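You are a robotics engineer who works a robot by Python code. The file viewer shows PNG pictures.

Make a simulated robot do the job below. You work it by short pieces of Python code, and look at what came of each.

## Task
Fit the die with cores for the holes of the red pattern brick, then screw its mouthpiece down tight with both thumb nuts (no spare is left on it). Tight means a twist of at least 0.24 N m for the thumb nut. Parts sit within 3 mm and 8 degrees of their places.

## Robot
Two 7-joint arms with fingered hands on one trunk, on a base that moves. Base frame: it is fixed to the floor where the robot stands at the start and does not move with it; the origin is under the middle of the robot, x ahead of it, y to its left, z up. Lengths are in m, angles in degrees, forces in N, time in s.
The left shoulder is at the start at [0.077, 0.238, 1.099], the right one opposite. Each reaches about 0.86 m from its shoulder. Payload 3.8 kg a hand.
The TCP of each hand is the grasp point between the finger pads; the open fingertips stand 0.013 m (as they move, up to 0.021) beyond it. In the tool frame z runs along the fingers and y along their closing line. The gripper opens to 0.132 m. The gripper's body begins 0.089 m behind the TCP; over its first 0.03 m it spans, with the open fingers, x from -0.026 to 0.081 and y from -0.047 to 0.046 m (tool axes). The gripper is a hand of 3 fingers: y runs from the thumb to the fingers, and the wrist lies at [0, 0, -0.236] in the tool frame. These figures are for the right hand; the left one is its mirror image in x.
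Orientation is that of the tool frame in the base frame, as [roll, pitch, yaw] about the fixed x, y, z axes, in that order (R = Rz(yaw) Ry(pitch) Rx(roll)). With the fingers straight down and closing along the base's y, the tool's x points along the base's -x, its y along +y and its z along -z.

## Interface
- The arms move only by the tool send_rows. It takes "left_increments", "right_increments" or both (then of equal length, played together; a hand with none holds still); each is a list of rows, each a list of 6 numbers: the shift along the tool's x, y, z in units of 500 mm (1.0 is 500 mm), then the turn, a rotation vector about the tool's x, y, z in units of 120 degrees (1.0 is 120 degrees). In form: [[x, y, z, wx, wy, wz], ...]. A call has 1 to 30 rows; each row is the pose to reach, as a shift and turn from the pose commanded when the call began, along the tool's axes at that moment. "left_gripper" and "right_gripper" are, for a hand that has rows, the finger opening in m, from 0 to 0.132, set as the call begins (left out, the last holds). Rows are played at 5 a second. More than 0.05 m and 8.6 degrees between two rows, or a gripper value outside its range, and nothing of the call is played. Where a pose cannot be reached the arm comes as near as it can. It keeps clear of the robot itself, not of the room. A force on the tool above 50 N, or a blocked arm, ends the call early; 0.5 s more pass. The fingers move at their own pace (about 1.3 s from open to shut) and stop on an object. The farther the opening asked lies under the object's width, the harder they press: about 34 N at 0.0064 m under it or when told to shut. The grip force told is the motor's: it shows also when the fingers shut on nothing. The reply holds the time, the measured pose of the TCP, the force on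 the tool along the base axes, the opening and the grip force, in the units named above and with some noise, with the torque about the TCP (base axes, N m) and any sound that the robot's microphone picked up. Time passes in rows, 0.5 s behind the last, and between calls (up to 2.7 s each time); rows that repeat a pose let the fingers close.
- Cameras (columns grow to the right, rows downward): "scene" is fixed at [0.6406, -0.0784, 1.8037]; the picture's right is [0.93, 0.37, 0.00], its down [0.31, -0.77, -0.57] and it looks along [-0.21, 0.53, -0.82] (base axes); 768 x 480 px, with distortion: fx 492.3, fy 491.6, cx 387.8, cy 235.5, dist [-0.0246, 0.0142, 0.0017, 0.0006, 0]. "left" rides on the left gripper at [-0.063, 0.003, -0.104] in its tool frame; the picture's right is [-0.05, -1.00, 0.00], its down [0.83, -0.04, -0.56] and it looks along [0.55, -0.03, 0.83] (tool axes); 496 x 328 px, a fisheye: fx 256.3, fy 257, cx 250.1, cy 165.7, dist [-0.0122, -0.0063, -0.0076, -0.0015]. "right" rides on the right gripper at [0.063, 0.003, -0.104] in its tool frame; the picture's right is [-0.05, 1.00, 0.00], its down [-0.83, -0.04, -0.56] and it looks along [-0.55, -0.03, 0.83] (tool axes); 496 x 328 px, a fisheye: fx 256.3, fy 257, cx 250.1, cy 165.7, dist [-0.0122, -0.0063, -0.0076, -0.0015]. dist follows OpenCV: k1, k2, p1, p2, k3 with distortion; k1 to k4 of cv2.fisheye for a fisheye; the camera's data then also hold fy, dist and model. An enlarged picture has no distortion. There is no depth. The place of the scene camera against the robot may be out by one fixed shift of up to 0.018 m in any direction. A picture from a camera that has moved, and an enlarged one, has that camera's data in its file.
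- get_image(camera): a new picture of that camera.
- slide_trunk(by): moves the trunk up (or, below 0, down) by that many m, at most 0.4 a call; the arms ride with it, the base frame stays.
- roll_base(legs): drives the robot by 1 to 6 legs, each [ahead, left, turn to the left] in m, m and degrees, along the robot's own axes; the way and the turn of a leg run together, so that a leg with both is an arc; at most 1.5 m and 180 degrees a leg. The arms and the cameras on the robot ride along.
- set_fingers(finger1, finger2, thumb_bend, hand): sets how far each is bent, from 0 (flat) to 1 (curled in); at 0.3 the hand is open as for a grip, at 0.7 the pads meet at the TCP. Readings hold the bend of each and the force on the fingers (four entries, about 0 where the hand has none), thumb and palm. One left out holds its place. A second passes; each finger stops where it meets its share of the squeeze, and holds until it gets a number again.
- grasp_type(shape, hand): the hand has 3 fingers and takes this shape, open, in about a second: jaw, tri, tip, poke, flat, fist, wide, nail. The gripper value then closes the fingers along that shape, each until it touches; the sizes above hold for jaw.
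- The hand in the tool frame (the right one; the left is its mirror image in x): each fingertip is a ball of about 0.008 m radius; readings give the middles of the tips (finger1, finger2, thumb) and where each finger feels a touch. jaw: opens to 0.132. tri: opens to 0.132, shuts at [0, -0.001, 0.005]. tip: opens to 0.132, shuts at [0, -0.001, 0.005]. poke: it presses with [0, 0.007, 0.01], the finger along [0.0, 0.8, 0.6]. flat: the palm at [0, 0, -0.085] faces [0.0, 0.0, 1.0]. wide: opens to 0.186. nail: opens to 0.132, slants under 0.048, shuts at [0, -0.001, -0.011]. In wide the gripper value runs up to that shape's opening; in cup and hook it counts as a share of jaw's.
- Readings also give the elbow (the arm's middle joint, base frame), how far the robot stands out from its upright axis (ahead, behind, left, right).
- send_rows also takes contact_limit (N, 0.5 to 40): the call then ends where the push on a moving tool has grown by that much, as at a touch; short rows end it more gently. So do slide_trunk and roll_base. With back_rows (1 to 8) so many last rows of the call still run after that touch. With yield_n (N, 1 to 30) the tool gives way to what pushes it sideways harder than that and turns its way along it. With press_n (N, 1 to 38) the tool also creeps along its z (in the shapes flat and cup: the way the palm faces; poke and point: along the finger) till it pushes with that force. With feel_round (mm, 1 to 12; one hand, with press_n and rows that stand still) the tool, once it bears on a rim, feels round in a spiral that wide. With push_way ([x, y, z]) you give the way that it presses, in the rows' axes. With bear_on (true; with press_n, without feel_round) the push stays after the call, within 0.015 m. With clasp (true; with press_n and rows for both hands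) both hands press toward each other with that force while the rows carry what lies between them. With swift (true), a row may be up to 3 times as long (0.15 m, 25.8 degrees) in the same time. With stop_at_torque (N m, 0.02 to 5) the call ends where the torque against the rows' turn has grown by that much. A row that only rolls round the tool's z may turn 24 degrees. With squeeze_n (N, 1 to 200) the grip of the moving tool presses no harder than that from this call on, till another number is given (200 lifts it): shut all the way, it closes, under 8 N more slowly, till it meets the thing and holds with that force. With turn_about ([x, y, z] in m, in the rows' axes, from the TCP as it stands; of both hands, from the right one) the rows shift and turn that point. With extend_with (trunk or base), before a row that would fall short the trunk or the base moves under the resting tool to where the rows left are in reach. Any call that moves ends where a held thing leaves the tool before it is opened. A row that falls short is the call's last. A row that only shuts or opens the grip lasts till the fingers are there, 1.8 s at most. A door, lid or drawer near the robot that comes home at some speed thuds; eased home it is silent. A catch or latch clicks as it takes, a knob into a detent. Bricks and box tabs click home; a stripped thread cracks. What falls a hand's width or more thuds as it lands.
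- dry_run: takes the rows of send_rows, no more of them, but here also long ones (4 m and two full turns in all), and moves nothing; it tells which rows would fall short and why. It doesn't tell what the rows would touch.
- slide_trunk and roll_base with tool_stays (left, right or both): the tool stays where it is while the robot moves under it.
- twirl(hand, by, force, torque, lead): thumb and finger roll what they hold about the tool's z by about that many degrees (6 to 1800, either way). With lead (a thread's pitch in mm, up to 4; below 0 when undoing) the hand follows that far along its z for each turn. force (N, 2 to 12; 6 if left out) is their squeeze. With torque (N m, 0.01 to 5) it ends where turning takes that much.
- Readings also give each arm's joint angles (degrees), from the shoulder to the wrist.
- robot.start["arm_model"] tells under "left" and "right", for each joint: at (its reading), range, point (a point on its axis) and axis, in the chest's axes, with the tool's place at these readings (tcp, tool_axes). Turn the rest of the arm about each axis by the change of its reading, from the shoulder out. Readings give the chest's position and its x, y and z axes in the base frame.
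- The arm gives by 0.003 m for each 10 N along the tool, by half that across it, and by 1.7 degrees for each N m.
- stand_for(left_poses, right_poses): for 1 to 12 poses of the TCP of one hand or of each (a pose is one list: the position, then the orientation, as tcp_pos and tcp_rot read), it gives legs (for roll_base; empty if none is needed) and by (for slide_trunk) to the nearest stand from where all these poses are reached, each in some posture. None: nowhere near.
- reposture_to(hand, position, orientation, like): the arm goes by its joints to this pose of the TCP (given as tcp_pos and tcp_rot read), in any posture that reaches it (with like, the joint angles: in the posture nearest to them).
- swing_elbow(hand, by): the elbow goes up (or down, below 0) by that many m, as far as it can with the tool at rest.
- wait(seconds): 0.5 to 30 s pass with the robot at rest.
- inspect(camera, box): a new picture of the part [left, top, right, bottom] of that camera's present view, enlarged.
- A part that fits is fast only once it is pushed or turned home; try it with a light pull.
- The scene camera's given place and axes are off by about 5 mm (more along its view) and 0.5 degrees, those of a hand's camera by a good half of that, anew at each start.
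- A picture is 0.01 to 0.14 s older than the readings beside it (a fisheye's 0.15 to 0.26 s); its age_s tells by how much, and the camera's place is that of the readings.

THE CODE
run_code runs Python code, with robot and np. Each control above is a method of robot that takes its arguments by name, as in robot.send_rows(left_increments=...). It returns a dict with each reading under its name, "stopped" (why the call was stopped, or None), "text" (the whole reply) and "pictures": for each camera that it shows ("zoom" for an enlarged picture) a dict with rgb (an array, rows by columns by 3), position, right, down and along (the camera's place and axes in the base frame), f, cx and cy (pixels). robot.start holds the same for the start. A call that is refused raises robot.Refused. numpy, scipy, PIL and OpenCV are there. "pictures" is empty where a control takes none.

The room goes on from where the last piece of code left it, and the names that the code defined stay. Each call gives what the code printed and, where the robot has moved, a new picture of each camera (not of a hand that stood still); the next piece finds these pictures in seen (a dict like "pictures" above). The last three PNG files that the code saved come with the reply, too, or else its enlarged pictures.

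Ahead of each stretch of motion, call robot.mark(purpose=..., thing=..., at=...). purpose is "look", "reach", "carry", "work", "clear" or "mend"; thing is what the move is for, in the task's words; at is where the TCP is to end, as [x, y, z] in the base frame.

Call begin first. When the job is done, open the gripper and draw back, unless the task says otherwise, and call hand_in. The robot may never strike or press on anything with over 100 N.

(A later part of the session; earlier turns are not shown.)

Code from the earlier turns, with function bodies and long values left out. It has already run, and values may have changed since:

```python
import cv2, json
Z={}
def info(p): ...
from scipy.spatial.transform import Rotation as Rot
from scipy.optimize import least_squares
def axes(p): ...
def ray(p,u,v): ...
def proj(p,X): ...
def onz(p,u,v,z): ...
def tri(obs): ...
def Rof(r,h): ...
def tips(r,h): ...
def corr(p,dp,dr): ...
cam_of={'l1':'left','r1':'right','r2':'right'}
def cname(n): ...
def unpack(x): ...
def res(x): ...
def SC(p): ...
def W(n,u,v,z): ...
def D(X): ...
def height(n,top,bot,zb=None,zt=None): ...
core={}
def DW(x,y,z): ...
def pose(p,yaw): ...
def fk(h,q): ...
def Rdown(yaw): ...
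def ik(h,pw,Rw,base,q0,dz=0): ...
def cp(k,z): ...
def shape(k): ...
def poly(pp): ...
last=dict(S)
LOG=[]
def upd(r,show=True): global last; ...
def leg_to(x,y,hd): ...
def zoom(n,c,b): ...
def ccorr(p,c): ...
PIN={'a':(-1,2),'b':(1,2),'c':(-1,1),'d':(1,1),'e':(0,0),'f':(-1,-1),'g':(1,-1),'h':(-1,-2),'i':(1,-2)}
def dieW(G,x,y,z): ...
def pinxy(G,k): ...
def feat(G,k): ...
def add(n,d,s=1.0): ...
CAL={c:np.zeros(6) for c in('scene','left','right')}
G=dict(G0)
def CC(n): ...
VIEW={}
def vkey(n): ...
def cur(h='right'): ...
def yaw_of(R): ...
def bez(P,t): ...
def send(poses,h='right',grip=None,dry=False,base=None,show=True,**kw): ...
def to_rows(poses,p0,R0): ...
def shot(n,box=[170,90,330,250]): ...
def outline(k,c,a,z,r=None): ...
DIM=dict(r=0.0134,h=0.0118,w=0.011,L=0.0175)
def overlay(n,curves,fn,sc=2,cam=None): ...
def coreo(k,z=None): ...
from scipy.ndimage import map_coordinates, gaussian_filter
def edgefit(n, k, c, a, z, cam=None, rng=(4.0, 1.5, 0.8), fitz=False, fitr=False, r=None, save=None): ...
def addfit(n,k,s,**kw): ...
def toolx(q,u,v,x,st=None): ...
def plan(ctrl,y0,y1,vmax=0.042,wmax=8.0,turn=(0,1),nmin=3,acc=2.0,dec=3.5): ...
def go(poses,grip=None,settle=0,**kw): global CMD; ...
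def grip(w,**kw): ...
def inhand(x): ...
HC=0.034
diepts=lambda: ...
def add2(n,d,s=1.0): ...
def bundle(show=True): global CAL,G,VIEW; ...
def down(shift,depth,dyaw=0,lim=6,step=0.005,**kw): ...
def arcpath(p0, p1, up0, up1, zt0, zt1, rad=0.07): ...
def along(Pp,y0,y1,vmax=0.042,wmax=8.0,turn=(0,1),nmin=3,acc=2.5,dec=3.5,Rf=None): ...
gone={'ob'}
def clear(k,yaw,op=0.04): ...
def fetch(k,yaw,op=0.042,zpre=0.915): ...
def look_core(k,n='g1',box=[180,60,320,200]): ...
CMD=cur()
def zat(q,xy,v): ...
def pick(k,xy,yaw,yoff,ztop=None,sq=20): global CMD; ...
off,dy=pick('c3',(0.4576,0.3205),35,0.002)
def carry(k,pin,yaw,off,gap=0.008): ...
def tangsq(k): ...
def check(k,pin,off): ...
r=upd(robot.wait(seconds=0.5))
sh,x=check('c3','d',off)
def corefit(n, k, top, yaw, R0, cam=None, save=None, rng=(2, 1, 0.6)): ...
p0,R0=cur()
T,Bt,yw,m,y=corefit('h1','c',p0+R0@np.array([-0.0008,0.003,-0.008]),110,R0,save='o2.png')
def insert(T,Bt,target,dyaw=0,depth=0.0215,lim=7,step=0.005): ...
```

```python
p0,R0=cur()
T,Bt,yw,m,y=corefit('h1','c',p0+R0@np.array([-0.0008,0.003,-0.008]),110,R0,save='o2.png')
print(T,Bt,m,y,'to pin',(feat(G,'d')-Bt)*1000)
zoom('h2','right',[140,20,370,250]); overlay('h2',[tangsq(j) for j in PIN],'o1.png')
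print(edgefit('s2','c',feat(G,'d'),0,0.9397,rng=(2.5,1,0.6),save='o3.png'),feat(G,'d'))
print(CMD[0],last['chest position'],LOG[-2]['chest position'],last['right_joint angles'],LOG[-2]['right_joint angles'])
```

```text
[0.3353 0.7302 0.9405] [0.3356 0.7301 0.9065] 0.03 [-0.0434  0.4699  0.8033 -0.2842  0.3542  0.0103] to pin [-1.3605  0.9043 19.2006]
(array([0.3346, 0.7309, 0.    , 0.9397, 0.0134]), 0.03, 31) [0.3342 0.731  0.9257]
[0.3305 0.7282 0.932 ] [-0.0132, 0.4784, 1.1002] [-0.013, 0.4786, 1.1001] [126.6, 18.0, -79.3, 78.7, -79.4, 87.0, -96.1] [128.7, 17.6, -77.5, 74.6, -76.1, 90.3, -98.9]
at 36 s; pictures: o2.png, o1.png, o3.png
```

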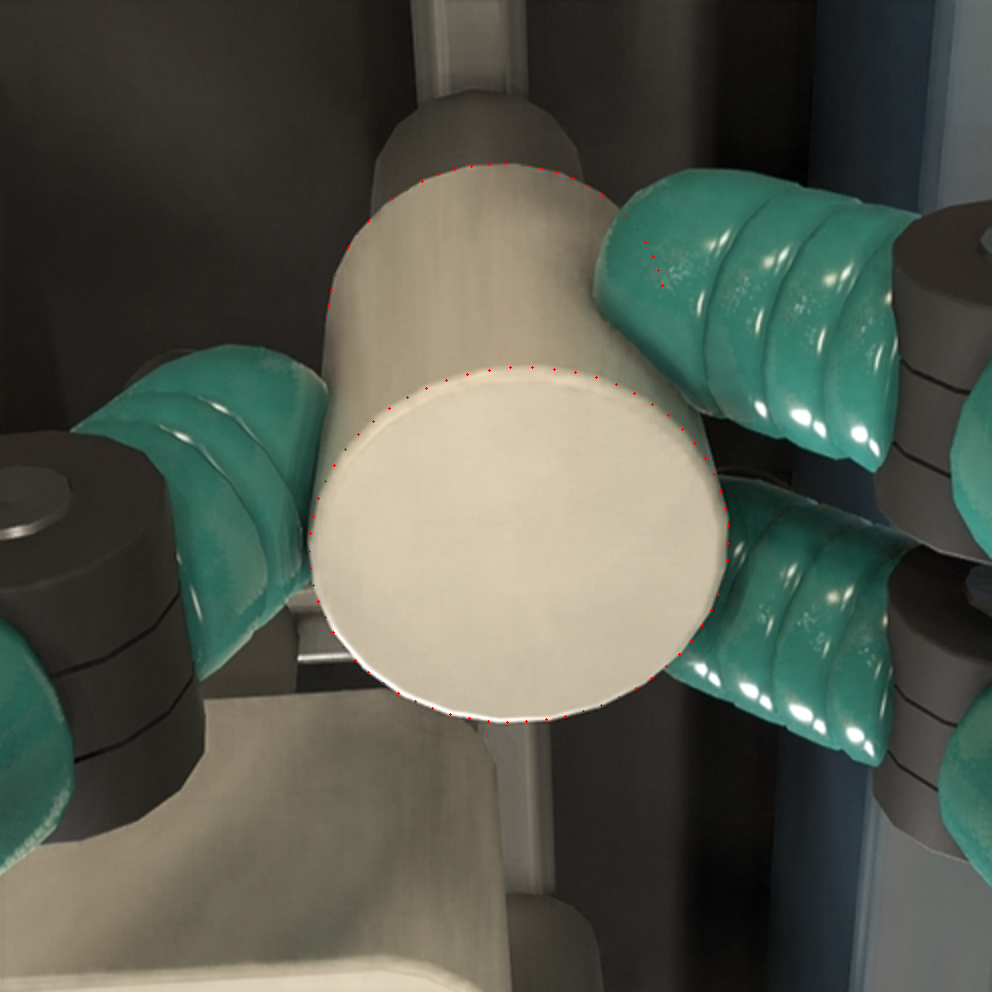

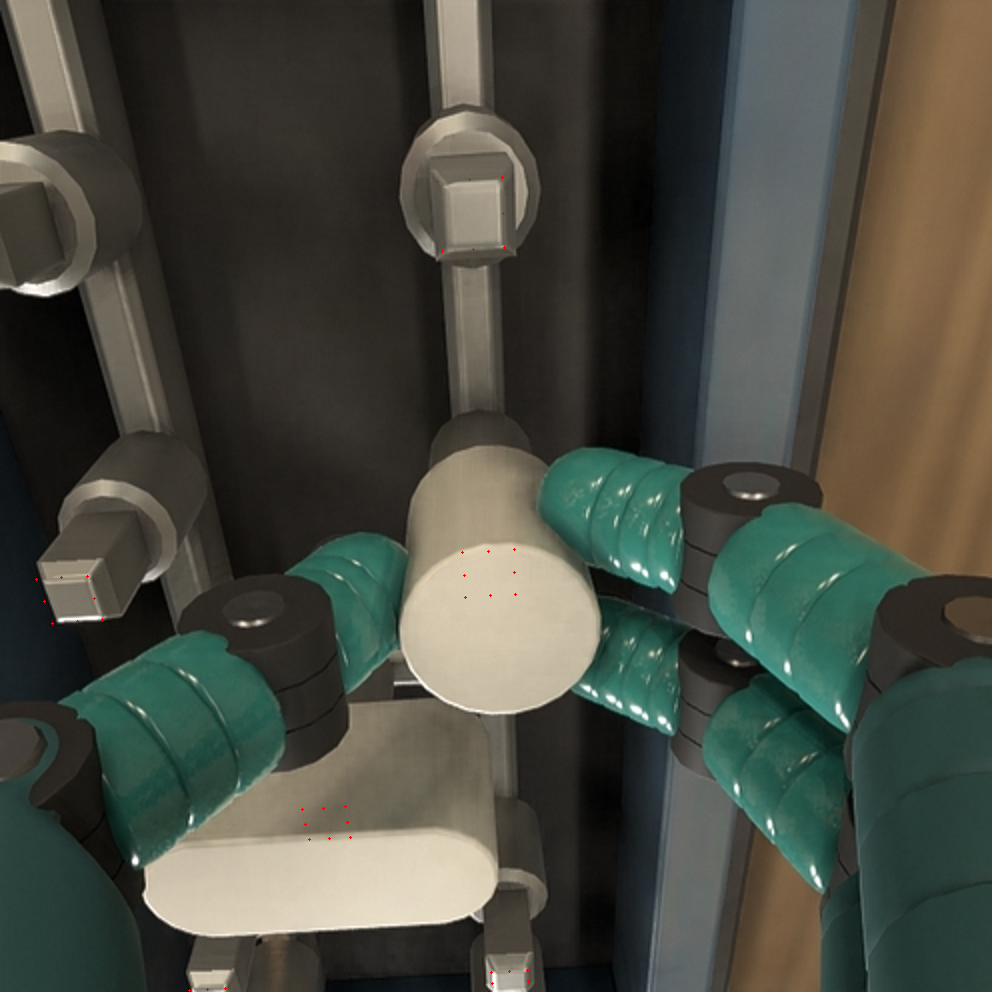

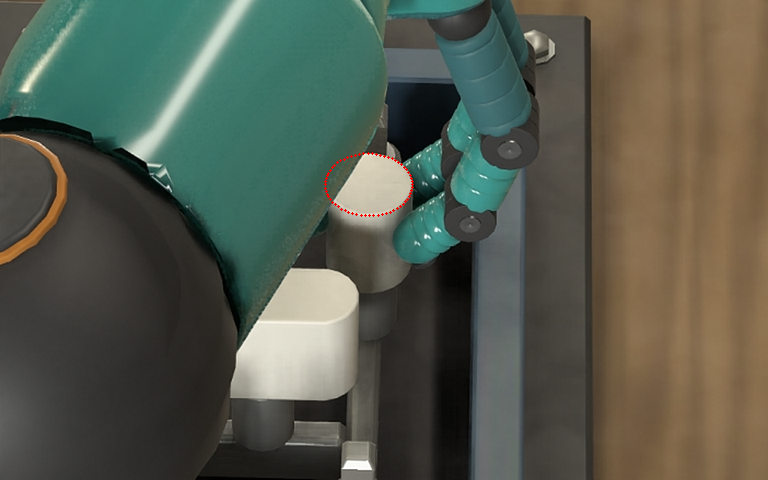

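```python
for k in core: core[k]=(feat(G,k),core[k][1])
for k in('c4','c2','c5'): print(k,[(y,clear(k,y)) for y in(50,60,70,80,90,100,110,120)])
def fetch(k,yaw,op=0.042,zpre=0.915):
    p0,R0=CMD; tg=np.array([*core[k][0][:2],zpre])
    ps=[CMD]+along(arcpath(p0,tg,0.022,0.003,0.985,0.965),yaw_of(R0),yaw,turn=(0.1,0.9))
    robot.mark(purpose='clear',thing='core on the die',at=[float(p0[0]),float(p0[1]),0.985])
    robot.mark(purpose='reach',thing={'c':'round core','q':'square core'}[k[0]],at=[float(tg[0]),float(tg[1]),0.882])
    r=go(ps,grip=op,settle=2)
    return look_core(k)
def look_core(k,n='g1',box=[180,60,320,200]):
    zoom(n,'right',box)
    x,m,c=edgefit(n,k,core[k][0][:2],core[k][1],G['zc'],fitz=True,save='o1.png')
    print(k,'fit',x,m,c,'moved',np.round((x[:2]-core[k][0][:2])*1000,1),'in tool',inhand(x)); return x
def seat_check(items,n='s1',box=[345,115,415,220]):
    zoom(n,'scene',box); cv=[]
    for k,pin in items:
        x,m,c=edgefit(n,k,feat(G,pin),G['ang'],0.9397,rng=(2.5,1,0.6)); cv.append(outline(k,x[:2],x[2],x[3]))
        print(' seat',pin,np.round((D(np.array([x[0],x[1],0]))-D(feat(G,pin)))[:2],1),round(x[2]-G['ang'],1),m,c)
    overlay(n,cv,'o2.png',sc=1)
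```

```text
c4 [(50, (2.7, 'tA')), (60, (-2.4, 'tA')), (70, (-3.1, 'tA')), (80, (1.1, 'tA')), (90, (-1.0, 'q2')), (100, (-3.3, 'q2')), (110, (-3.0, 'q2')), (120, (1.8, 'q2'))]
c2 [(50, (9.7, 'c5')), (60, (8.6, 'c5')), (70, (9.8, 'c5')), (80, (13.0, 'c5')), (90, (13.1, 'q1')), (100, (13.1, 'q1')), (110, (14.1, 'q1')), (120, (14.3, 'q1'))]
c5 [(50, (11.6, 'c2')), (60, (13.6, 'q4')), (70, (10.9, 'q4')), (80, (9.3, 'q4')), (90, (8.7, 'q4')), (100, (10.3, 'q4')), (110, (10.7, 'q4')), (120, (9.2, 'q4'))]
at 36 s; pictures: none, as the robot has not moved
```

```python
def fetch(k,yaw,op=0.042,zpre=0.915):
    p0,R0=CMD; tg=np.array([*core[k][0][:2],zpre])
    ps=[CMD]+along(arcpath(p0,tg,0.022,0.003,0.985,0.965),yaw_of(R0),yaw,turn=(0.1,0.9))
    robot.mark(purpose='reach',thing={'c':'round core','q':'square core'}[k[0]],at=[float(tg[0]),float(tg[1]),0.882])
    r=go(ps,grip=op,settle=2)
    return look_core(k)
x=fetch('c2',90)
seat_check([('ob','e'),('c','d')])
```

```text
t 41.2 stop: None | tcp [0.453, 0.2362, 0.9161] [179.9, 0.1, 89.9] F [-0.2, 0.4, -0.1] T [0.02, 0.01, 0.0] w 0.0416 g 0.0
c2 fit [0.4522 0.2345 0.     0.8889 0.0134] 0.04 64 moved [ 0.7 -1.5] in tool (array([-0.0017, -0.0008,  0.0272]), np.float64(-89.90000000000002))
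 seat e [-0.1  0. ] 0.3 0.0 64
 seat d [ 0.5 -0.1] 0.0 0.03 64
at 41 s; pictures: scene, right, o1.png, o2.png
```

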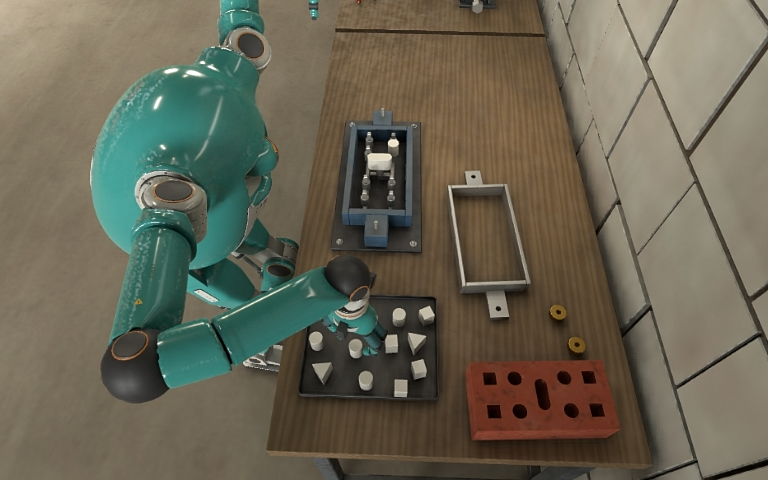

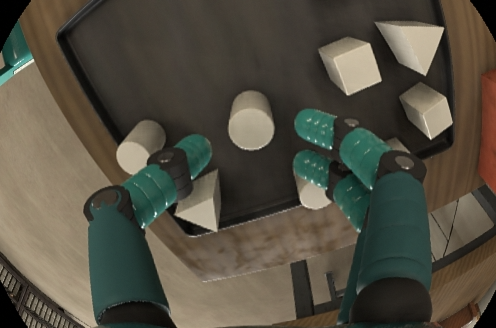

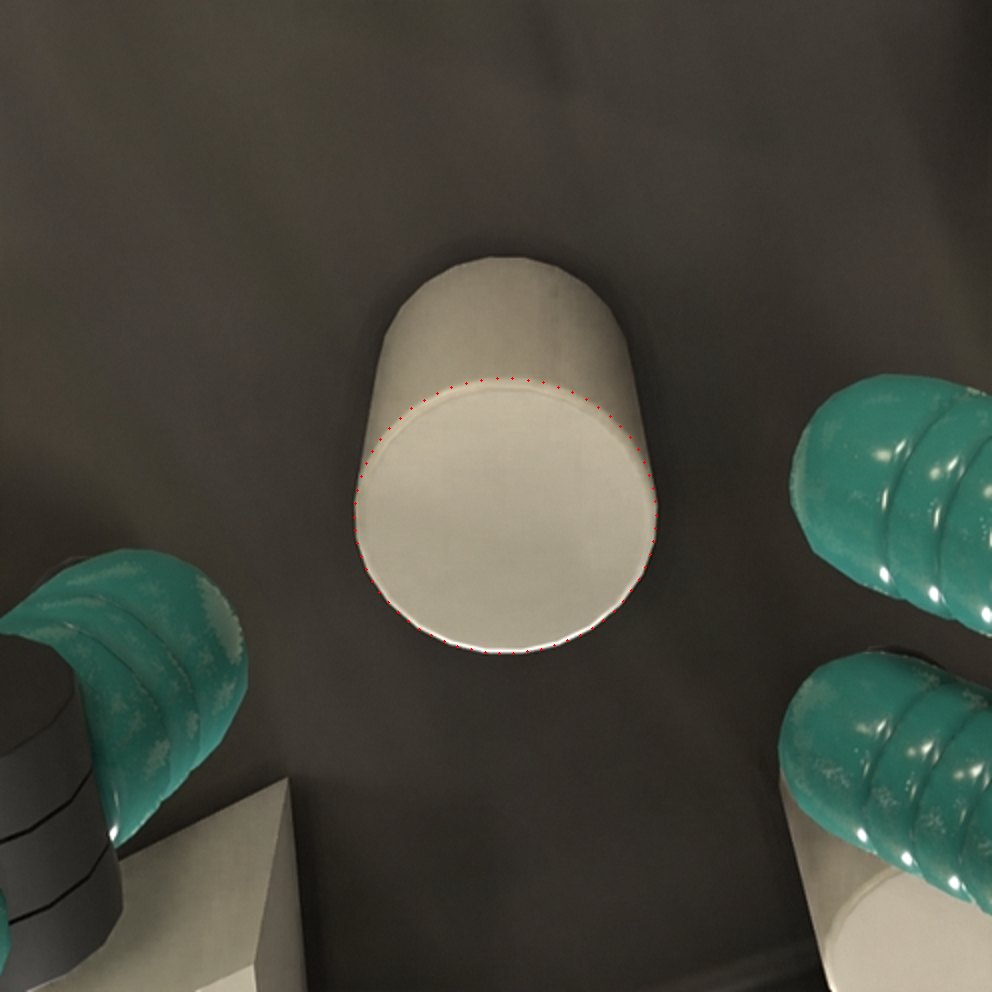

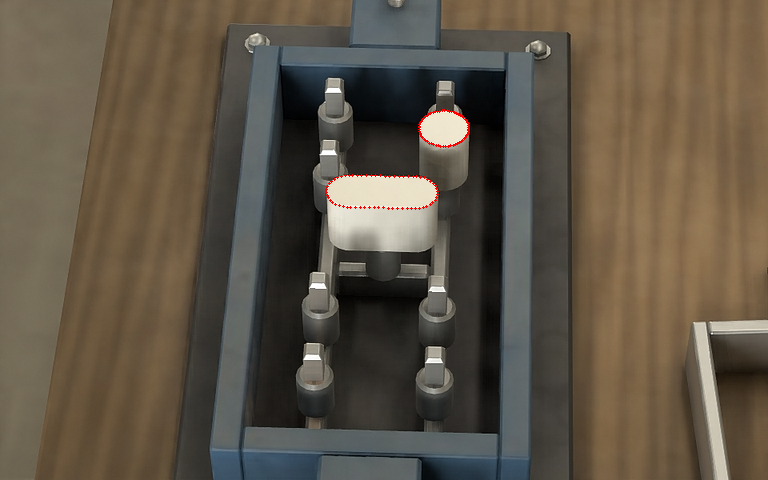

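```python
def pnp(n,d,two=True):
    q0=ccorr(Z[n],CAL['right']); 
    X=np.array([feat(G,k) if isinstance(k,str) else k for k in d]); uv=np.array([d[k] for k in d],float)
    if two: uv=(uv-0.5)/2
    f=lambda c: np.r_[((proj(ccorr(Z[n],CAL['right']+c),X)-uv)/0.6).ravel(),c[:3]/0.0012,c[3:]/np.radians(0.15)]
    s=least_squares(f,np.zeros(6),x_scale=[1e-3]*6); VIEW[vkey(n)]=s.x
    print('  view',np.round(s.x[:3]*1000,2),np.round(np.degrees(s.x[3:]),2),'res px',np.round(s.fun[:-6]*0.6,1))
def carry(k,pin,yaw,off,gap=0.008):
    p0,R0=CMD; P_=feat(G,pin); R=Rdown(yaw)
    tg=np.array([P_[0],P_[1],P_[2]+gap+HC])-R@off
    ps=along(arcpath(p0,tg,0.038,0.003,0.985,0.998),yaw_of(R0),yaw,turn=(0.1,0.9))
    robot.mark(purpose='carry',thing={'c':'round core','q':'square core'}[k[0]],at=[float(tg[0]),float(tg[1]),float(tg[2]-gap-0.02)])
    go(ps,settle=2); gone.add(k)
    zoom('h1','right',[190,90,320,220]); zoom('h2','right',[130,15,380,265])
    p0,R0=cur()
    T,Bt,yw,m,y=corefit('h1',k[0],p0+R0@off,yaw_of(R0),R0,rng=(3.5,2,1,0.6),save='o2.png')
    print('held',m,np.round(y,2),'to pin',np.round((feat(G,pin)-Bt)*1000,1))
    overlay('h2',[tangsq(j) for j in PIN],'o1.png')
    print({j:tuple(np.round(proj(CC('h2'),feat(G,j))[0]*2+0.5,1).tolist()) for j in PIN})
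def place(k,pin,off,d,lim=7):
    if d: pnp('h2',d)
    p0,R0=cur()
    T,Bt,yw,m,y=corefit('h1',k[0],p0+R0@off,yaw_of(R0),R0,rng=(3.5,2,1,0.6))
    dyaw=((G['ang']-yw+45)%90-45) if k[0]=='q' else 0
    print('  to pin',np.round((feat(G,pin)-Bt)*1000,1),'dyaw',round(dyaw,1),m)
    return insert(T,Bt,feat(G,pin),dyaw,lim=lim)
off,dy=pick('c2',x[:2],90,0.002)
assert 0.015<last['right_width']<0.024
off=off+[0,0.001,0]
carry('c2','c',G['ang']+90,off)
```

```text
t 42.5 stop: None | tcp [0.4485, 0.2346, 0.8809] [179.9, 0.1, 89.9] F [-0.9, 0.7, 0.6] T [0.0, 0.05, -0.03] w 0.0416 g 0.0
t 44.1 stop: None | tcp [0.4485, 0.2347, 0.8811] [179.9, 0.1, 89.9] F [0.4, -0.6, -0.6] T [0.0, -0.01, 0.02] w 0.0191 g 13.9
  tips [[0.012, 0.0143, 0.0057], [-0.0114, 0.0164, 0.0055], [0.0, -0.0196, 0.0043]] ff [6.2, 5.4, 0.0, 0.0, 11.9, 0.1] [('right_touch', [[0.0078, 0.0109, 0.005], [-0.0094, 0.0109, 0.0048], [0.0004, -0.0135, 0.004]])]
held [0.4491 0.2351 0.     0.8883 0.0134] 0.03 42 (array([ 0.0003,  0.0006, -0.0072]), np.float64(-89.90000000000002))
t 48.2 stop: None | tcp [0.276, 0.7092, 0.9617] [-179.9, -0.1, 109.8] F [0.2, 1.4, 0.1] T [0.0, 0.05, 0.02] w 0.0186 g 20.4
held 0.03 [-0.42 -0.61 -0.22  1.74  1.14  0.  ] to pin [ 0.1  1.5 -9. ]
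{'a': (468.2, 204.6), 'b': (859.1, 179.6), 'c': (482.9, 480.1), 'd': (806.2, 463.4), 'e': (630.2, 670.4), 'f': (501.3, 822.1), 'g': (740.9, 813.4), 'h': (507.3, 934.1), 'i': (719.6, 927.4)}
at 48 s; pictures: scene, right, o2.png, o1.png
```

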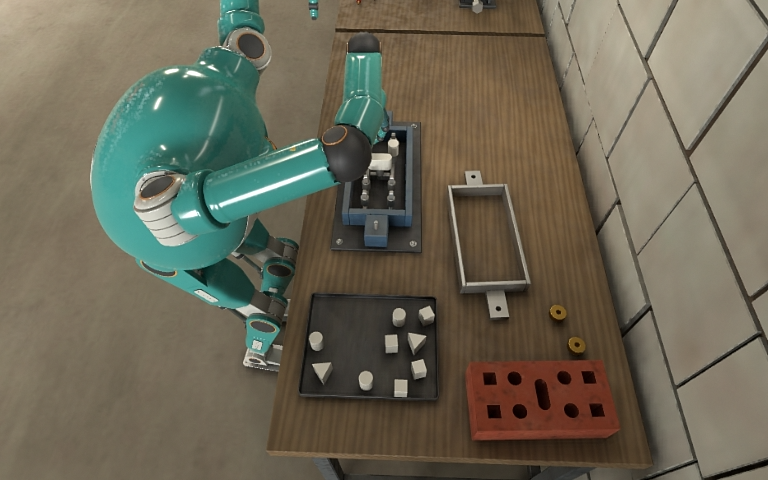

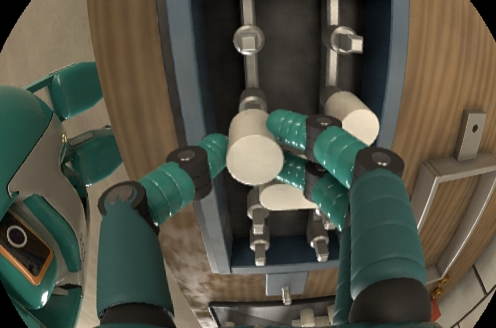

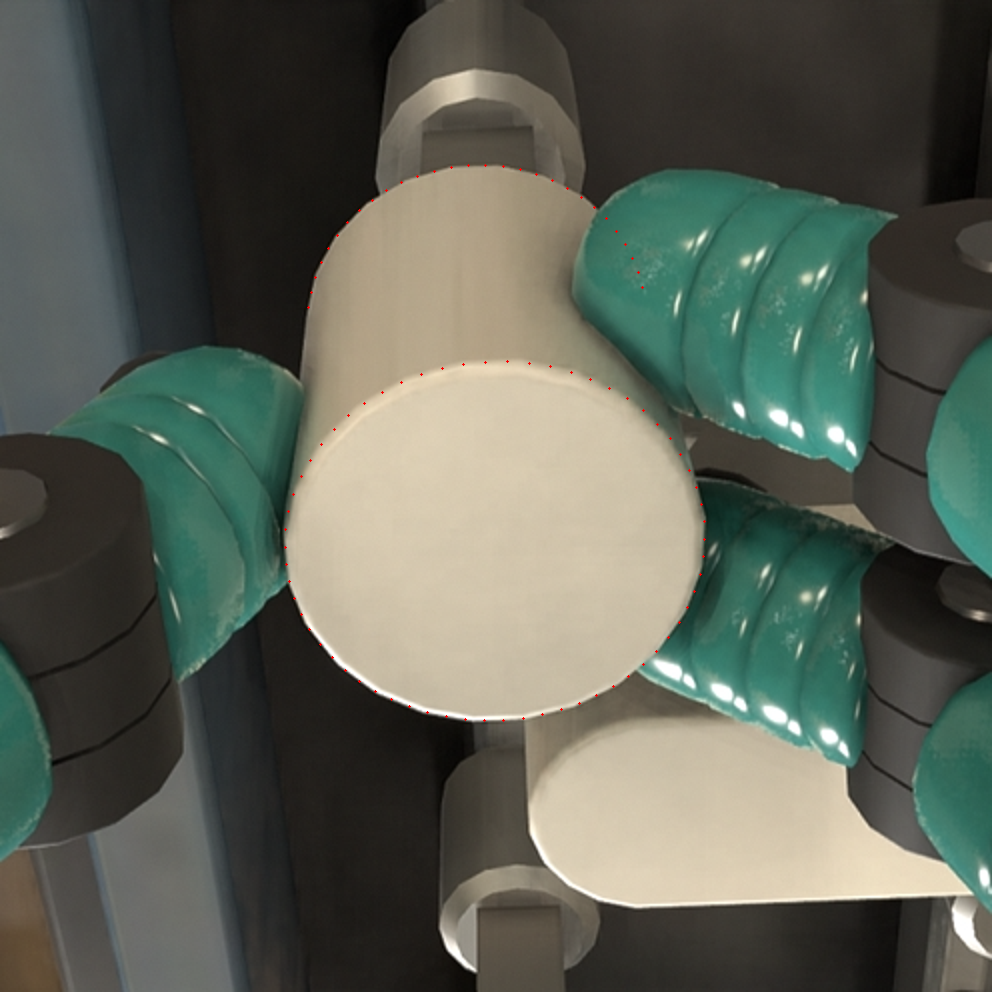

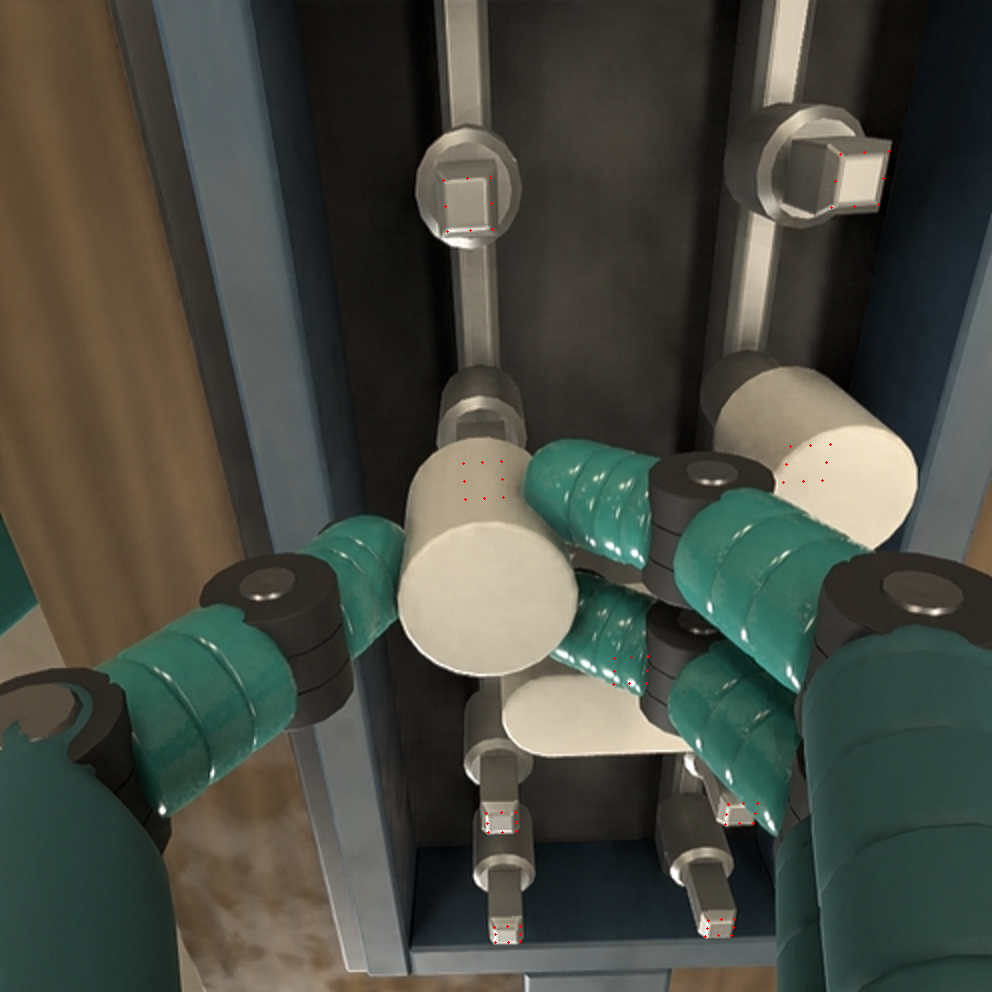

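```python
d=place('c2','c',off,dict(a=(467,204.5),b=(860,179.5),f=(500,823),h=(506,934.5),i=(718,928)))
```

```text
view [ 0.12 -0.29  0.38] [-0.06  0.04 -0.06] res px [ 0.1 -0.2 -0.3  0.1  0.  -0.1 -0.   0.1  0.3  0.1]
  to pin [-0.1  1.6 -8.6] dyaw 0 0.03
t 50.1 stop: None | tcp [0.2745, 0.7102, 0.9317] [178.1, -1.1, 109.8] F [0.5, -2.0, 1.6] T [-0.02, 0.01, 0.0] w 0.0184 g 20.1
  into the tang by 21.4 mm; side error [-0.8  0.3] ff [7.9, 8.1, 0.1, 0.0, 14.5, 0.0]
at 50 s; pictures: scene, right
```

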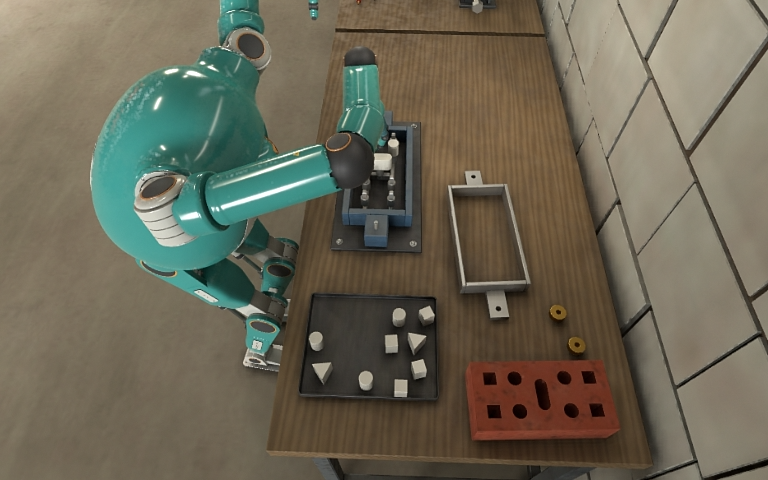

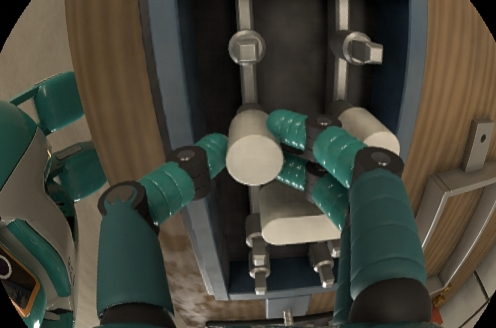

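```python
print([(k,round(core[k][1]+a),clear(k,core[k][1]+a)) for k in('q1','q2','q3','q4') for a in(0,90)])
x=fetch('q2',core['q2'][1])
seat_check([('ob','e'),('c','d'),('c','c')])
```

```text
[('q1', 25, (5.9, 'c4')), ('q1', 115, (-7.8, 'tA')), ('q2', 46, (4.2, 'tA')), ('q2', 136, (4.3, 'c4')), ('q3', 36, (-6.3, 'tA')), ('q3', 126, (7.3, 'q4')), ('q4', 19, (11.7, 'q3')), ('q4', 109, (2.3, 'q3'))]
t 54.9 stop: None | tcp [0.5575, 0.3565, 0.9148] [-180.0, 0.2, 46.0] F [0.8, 0.5, 0.0] T [0.02, -0.01, 0.01] w 0.0427 g 0.2
q2 fit [ 0.5576  0.3552 46.0252  0.8906  0.0119] 0.01 48 moved [-0.3  0.5] in tool (array([-0.0008,  0.001 ,  0.0242]), np.float64(0.025152865958013138))
 seat e [-0.1 -0. ] 0.3 0.01 63
 seat d [ 0.5 -0.2] 0.0 0.03 64
 seat c [-0.3  0.5] 0.0 0.02 61
at 55 s; pictures: scene, right, o1.png, o2.png
```

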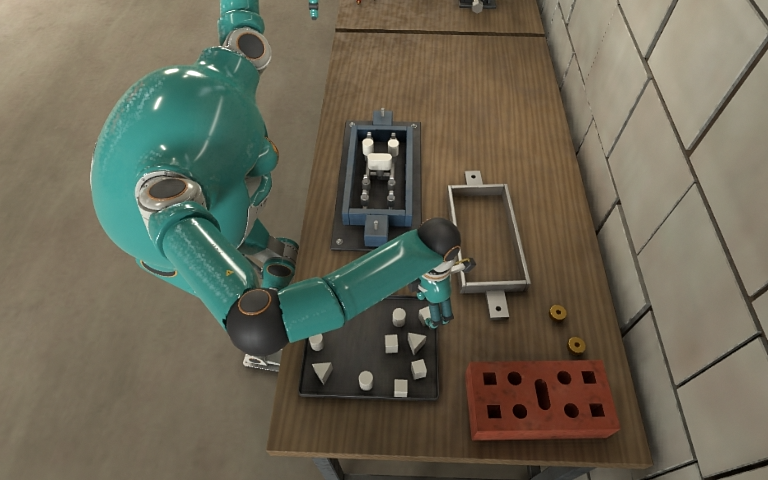

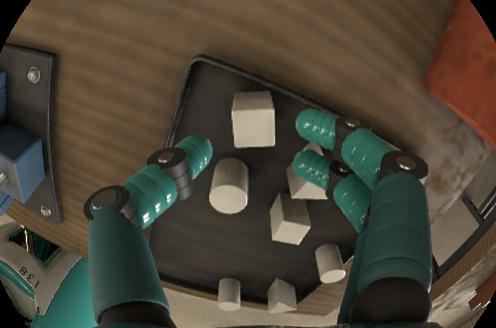

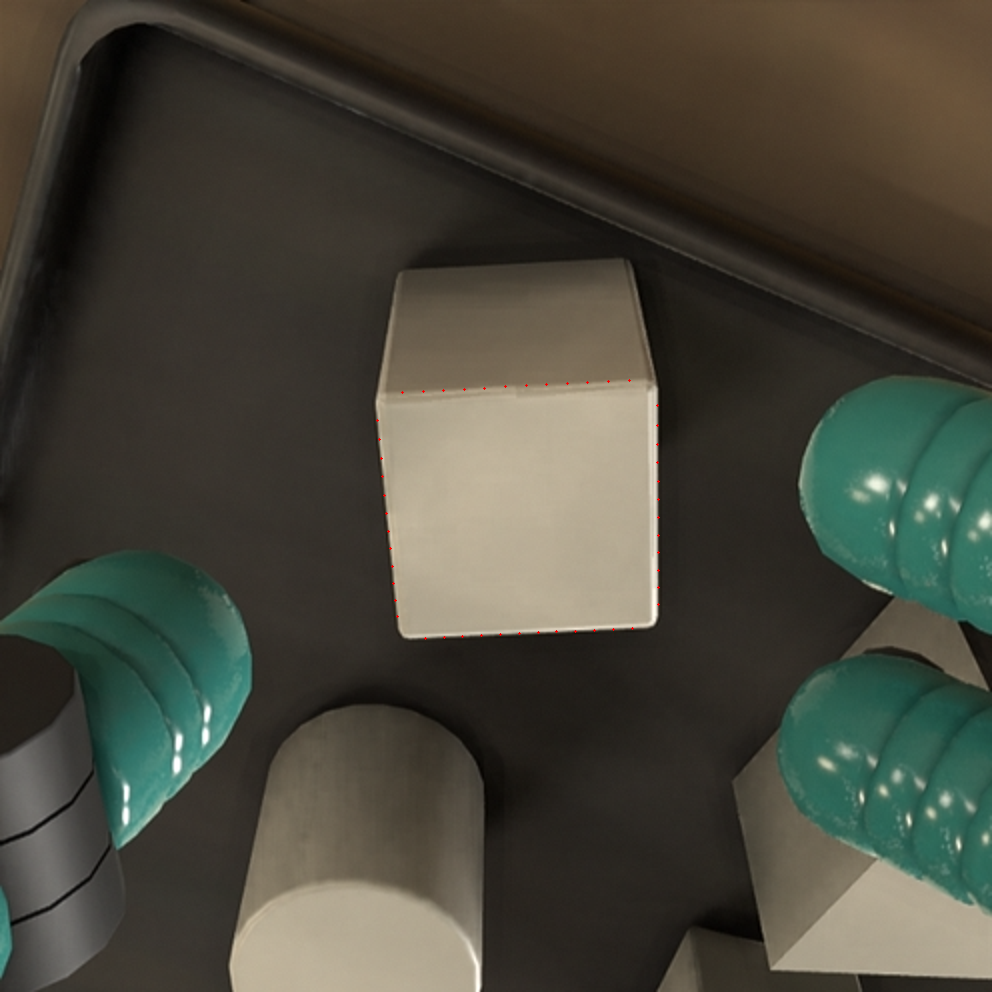

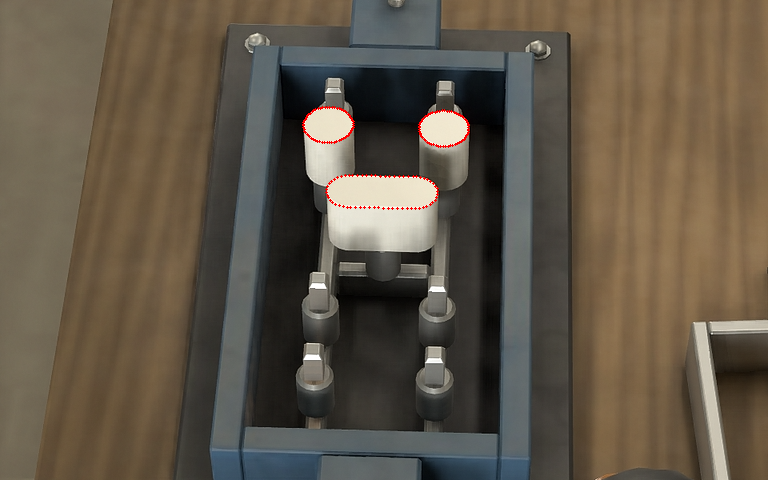

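```python
DIM['h']=0.01205
x,m,c=edgefit('g1','q2',x[:2],x[2],G['zc'],fitz=True); print(x)
def pick(k,xy,yaw,yoff,ztop=None,sq=20,op=None):
    global CMD
    CMD=cur(); p0,R0=CMD; R=Rdown(yaw)
    tg=np.array([xy[0],xy[1],(ztop or G['zc'])-0.0065])-R@np.array([0,yoff,0])
    ps=plan([p0,[tg[0],tg[1],p0[2]-0.004],tg+[0,0,0.015],tg],yaw_of(R0),yaw,vmax=0.02)
    robot.mark(purpose='reach',thing={'c':'round core','q':'square core'}[k[0]],at=[float(v) for v in tg])
    go(ps,grip=op); r=grip(0.0,squeeze_n=sq); CMD=cur()
    zoom('g2','right',[190,90,320,220])
    x,m,c=edgefit('g2',k,xy,yaw,G['zc'],fitz=True,save='o1.png'); o=inhand(x); print('held',x,m,c,o); return o
off,dy=pick('q2',x[:2],x[2],0.0,op=0.038)
```

```text
[ 0.557   0.3546 45.9785  0.8889  0.012 ]
t 56.3 stop: None | tcp [0.557, 0.3541, 0.8834] [-180.0, 0.2, 46.0] F [0.7, 0.0, 0.7] T [0.0, 0.0, -0.02] w 0.038 g 0.1
t 57.8 stop: None | tcp [0.557, 0.3539, 0.8831] [-180.0, 0.2, 46.0] F [-0.4, 0.3, -0.6] T [-0.01, 0.01, -0.01] w 0.0196 g 19.5
  tips [[0.0125, 0.0157, 0.0053], [-0.0124, 0.0171, 0.0052], [-0.0004, -0.0189, 0.0048]] ff [9.8, 8.7, 0.0, 0.1, 18.7, 0.1] [('right_touch', [[0.0103, 0.0118, 0.0048], [-0.0126, 0.0114, 0.005], [0.0008, -0.0139, 0.0039]])]
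held [ 0.5564  0.3538 47.5005  0.8892  0.012 ] 0.02 33 (array([-0.0005, -0.0003, -0.0061]), np.float64(1.5004621522262909))
at 58 s; pictures: scene, right, o1.png
```

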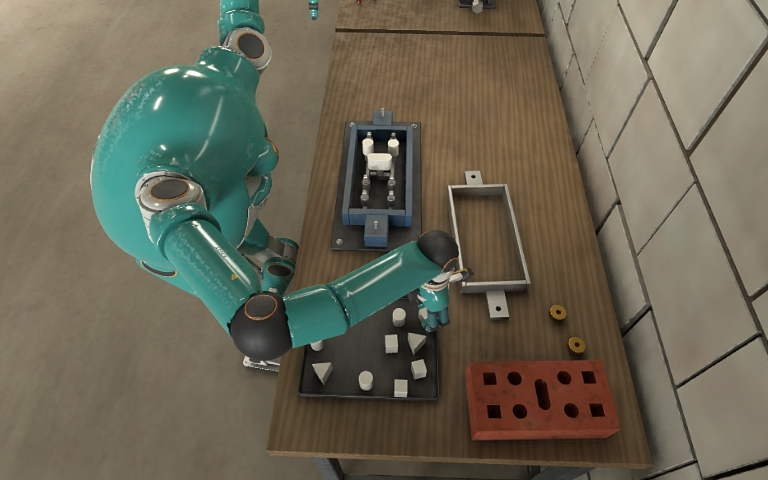

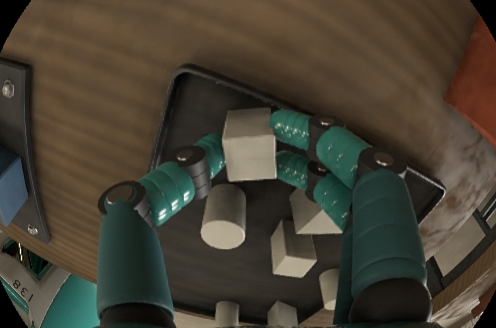

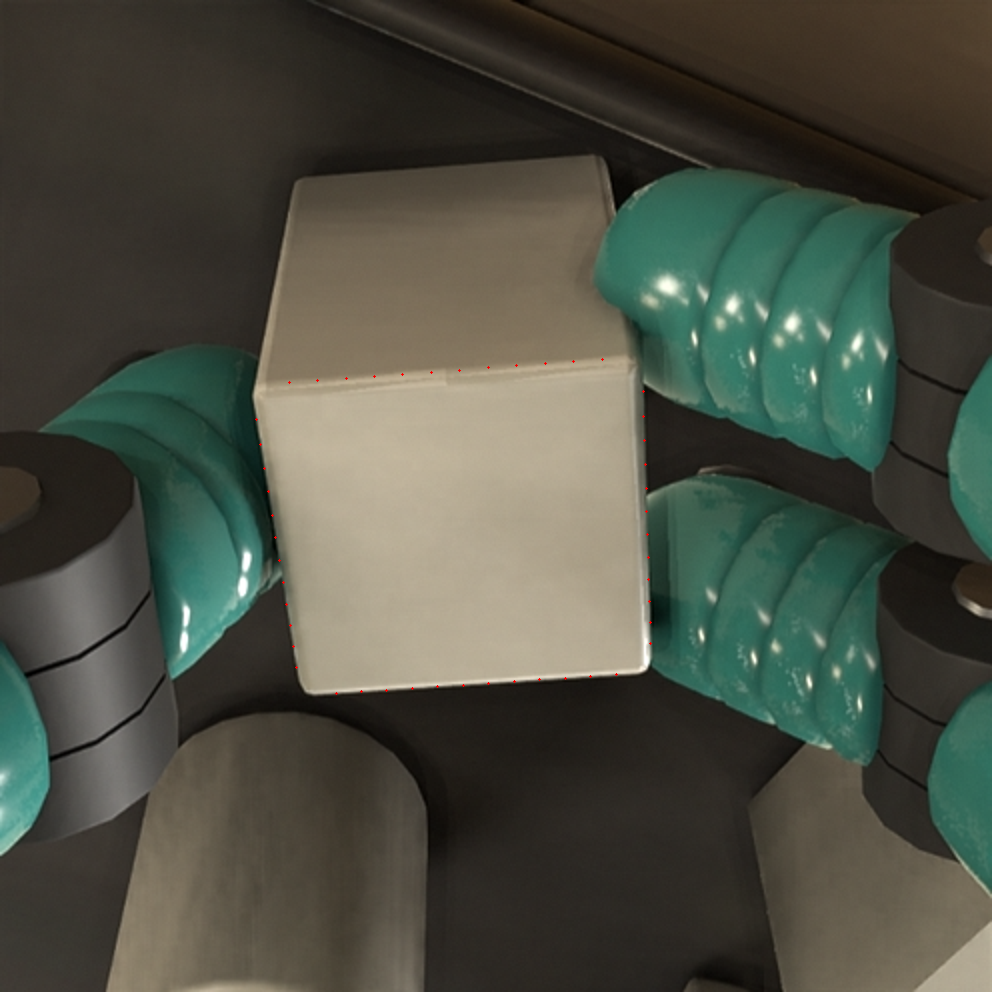

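```python
carry('q2','b',G['ang']+90-dy,off)
zoom('h3','right',[130,0,380,110]); overlay('h3',diepts(),'o3.png')
```

```text
t 61.9 stop: None | tcp [0.321, 0.7771, 0.9637] [179.7, -0.3, 108.2] F [0.5, -0.1, -0.4] T [0.0, 0.0, -0.01] w 0.0196 g 20.2
held 0.04 [-0.82 -0.95 -1.8  -0.07 -0.22  1.7 ] to pin [-2.   0.  -8.4]
{'a': (153.9, 501.9), 'b': (464.0, 477.6), 'c': (216.3, 689.4), 'd': (482.4, 671.4), 'e': (379.1, 824.1), 'f': (300.0, 941.0), 'g': (506.9, 929.9), 'h': (329.1, 1028.3), 'i': (515.4, 1019.2)}
at 62 s; pictures: scene, right, o2.png, o1.png, o3.png
```

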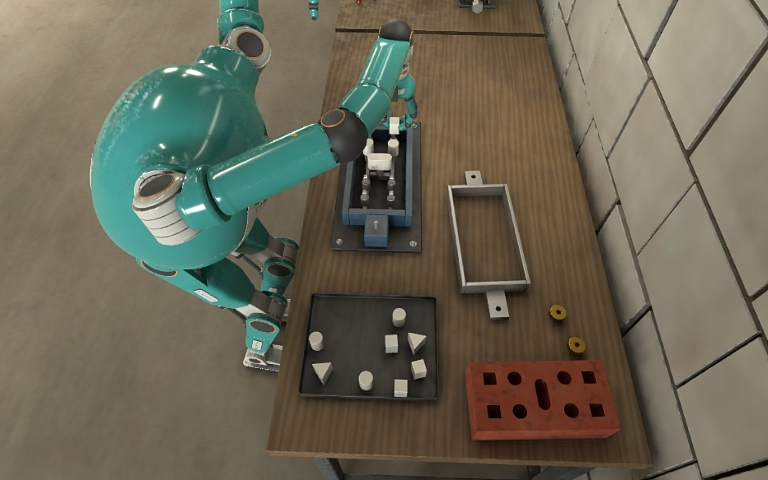

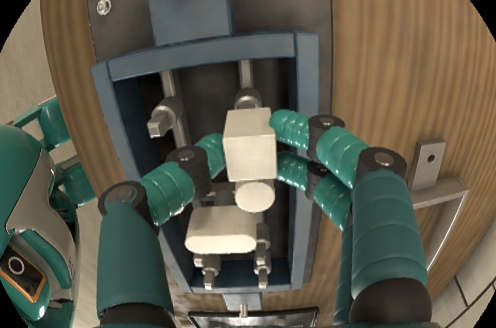

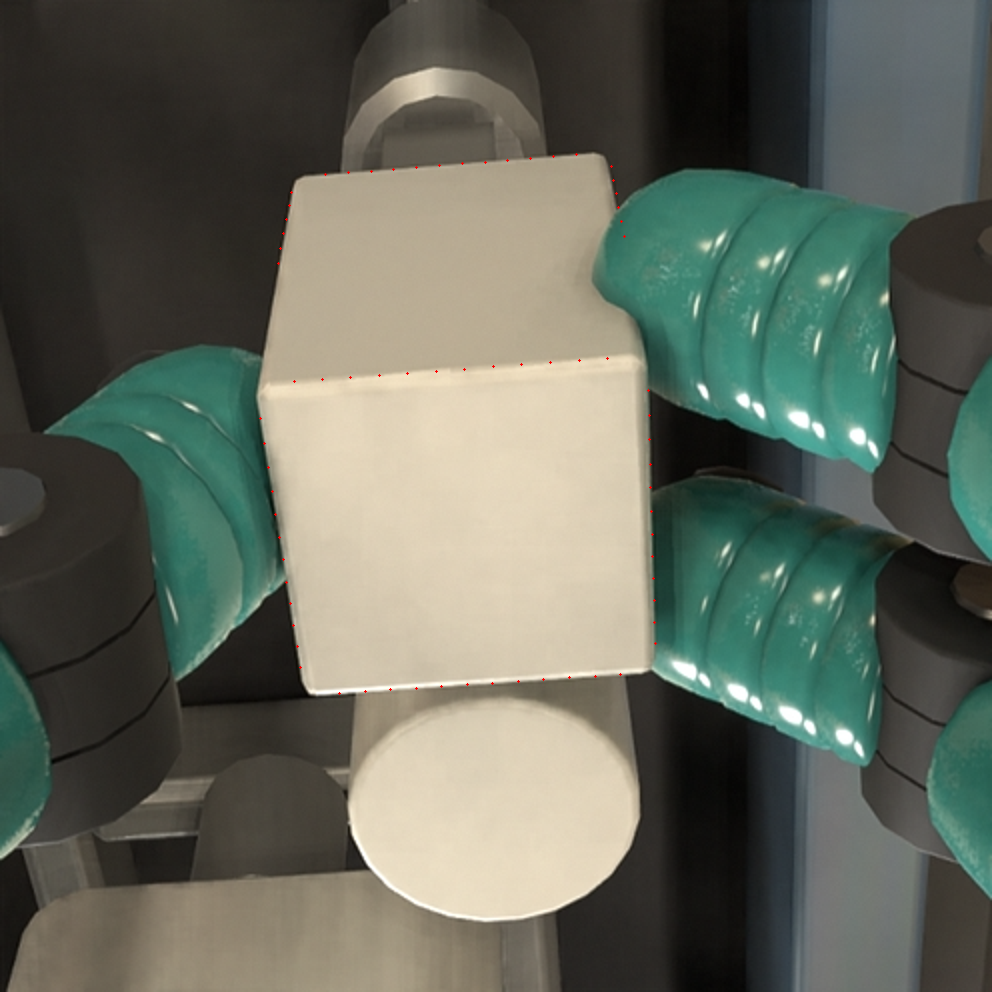

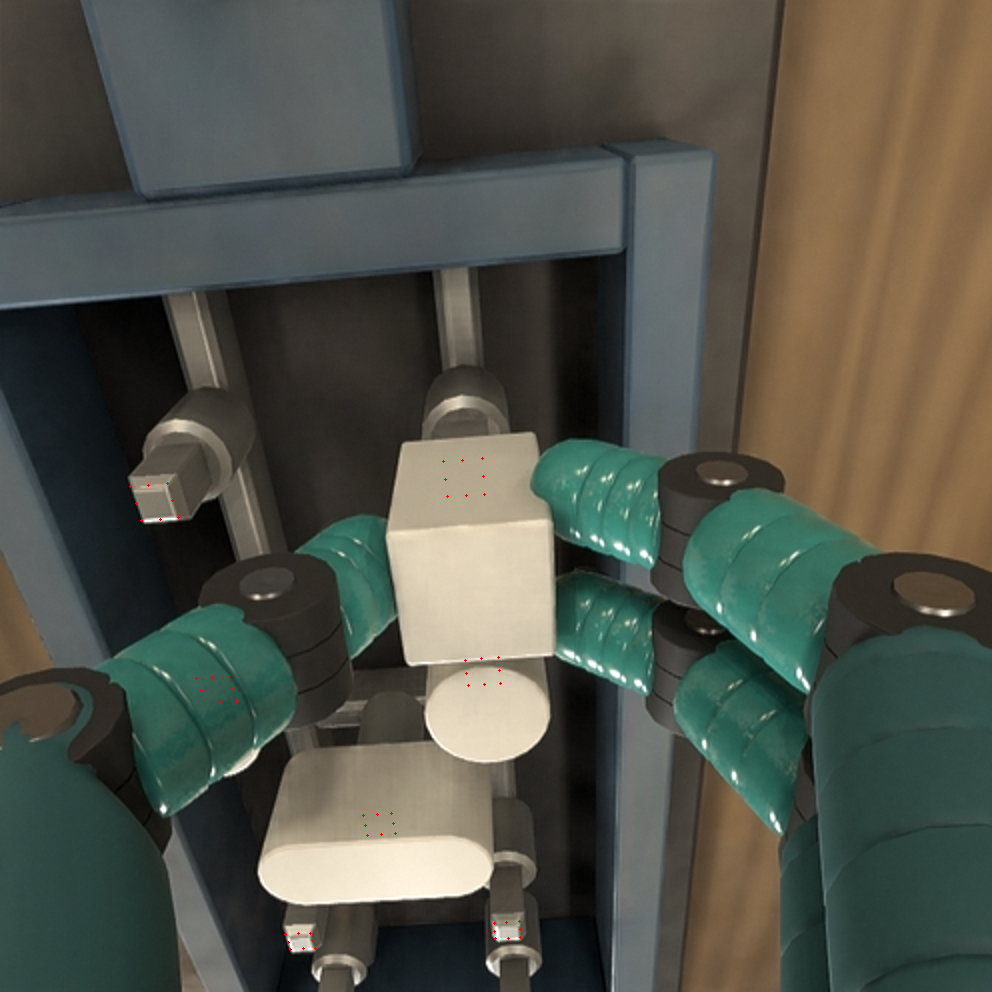

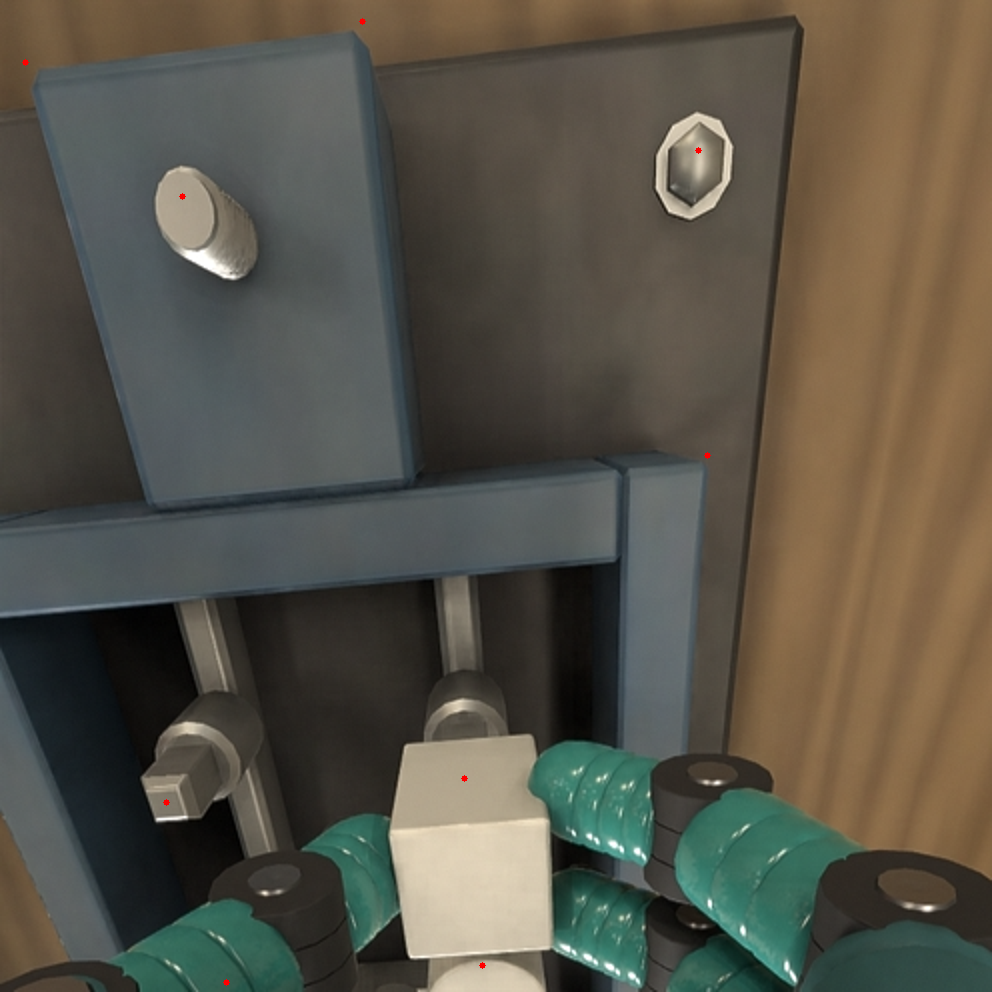

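```python
add2('h2',{}); Z['h3b']=Z['h3']; cam_of['h3b']='right'; Z['h2b']=Z['h2']; cam_of['h2b']='right'
add2('h3b',dict(stf=(186,208),sfr=(697,158),a=(165,803)),0.8); add2('h2b',dict(a=(153,503),f=(301,942),g=(507.5,930.5)),0.7)
d=place('q2','b',off,dict(a=(153,503),f=(301,942),g=(507.5,930.5)))
```

```text
view [ 0.08 -0.19  0.24] [-0.01 -0.03  0.07] res px [ 0.2 -0.  -0.3 -0.  -0.   0.1]
  to pin [-2.1  0.  -8.1] dyaw 0.1 0.04
t 63.7 stop: None | tcp [0.3187, 0.7764, 0.9329] [179.7, -0.2, 108.2] F [1.3, -2.5, 1.1] T [-0.03, -0.06, -0.01] w 0.0197 g 20.2
  into the tang by 22.7 mm; side error [-0.3 -0.8] ff [9.9, 9.4, 0.0, 0.0, 19.1, 0.1]
at 64 s; pictures: scene, right
```

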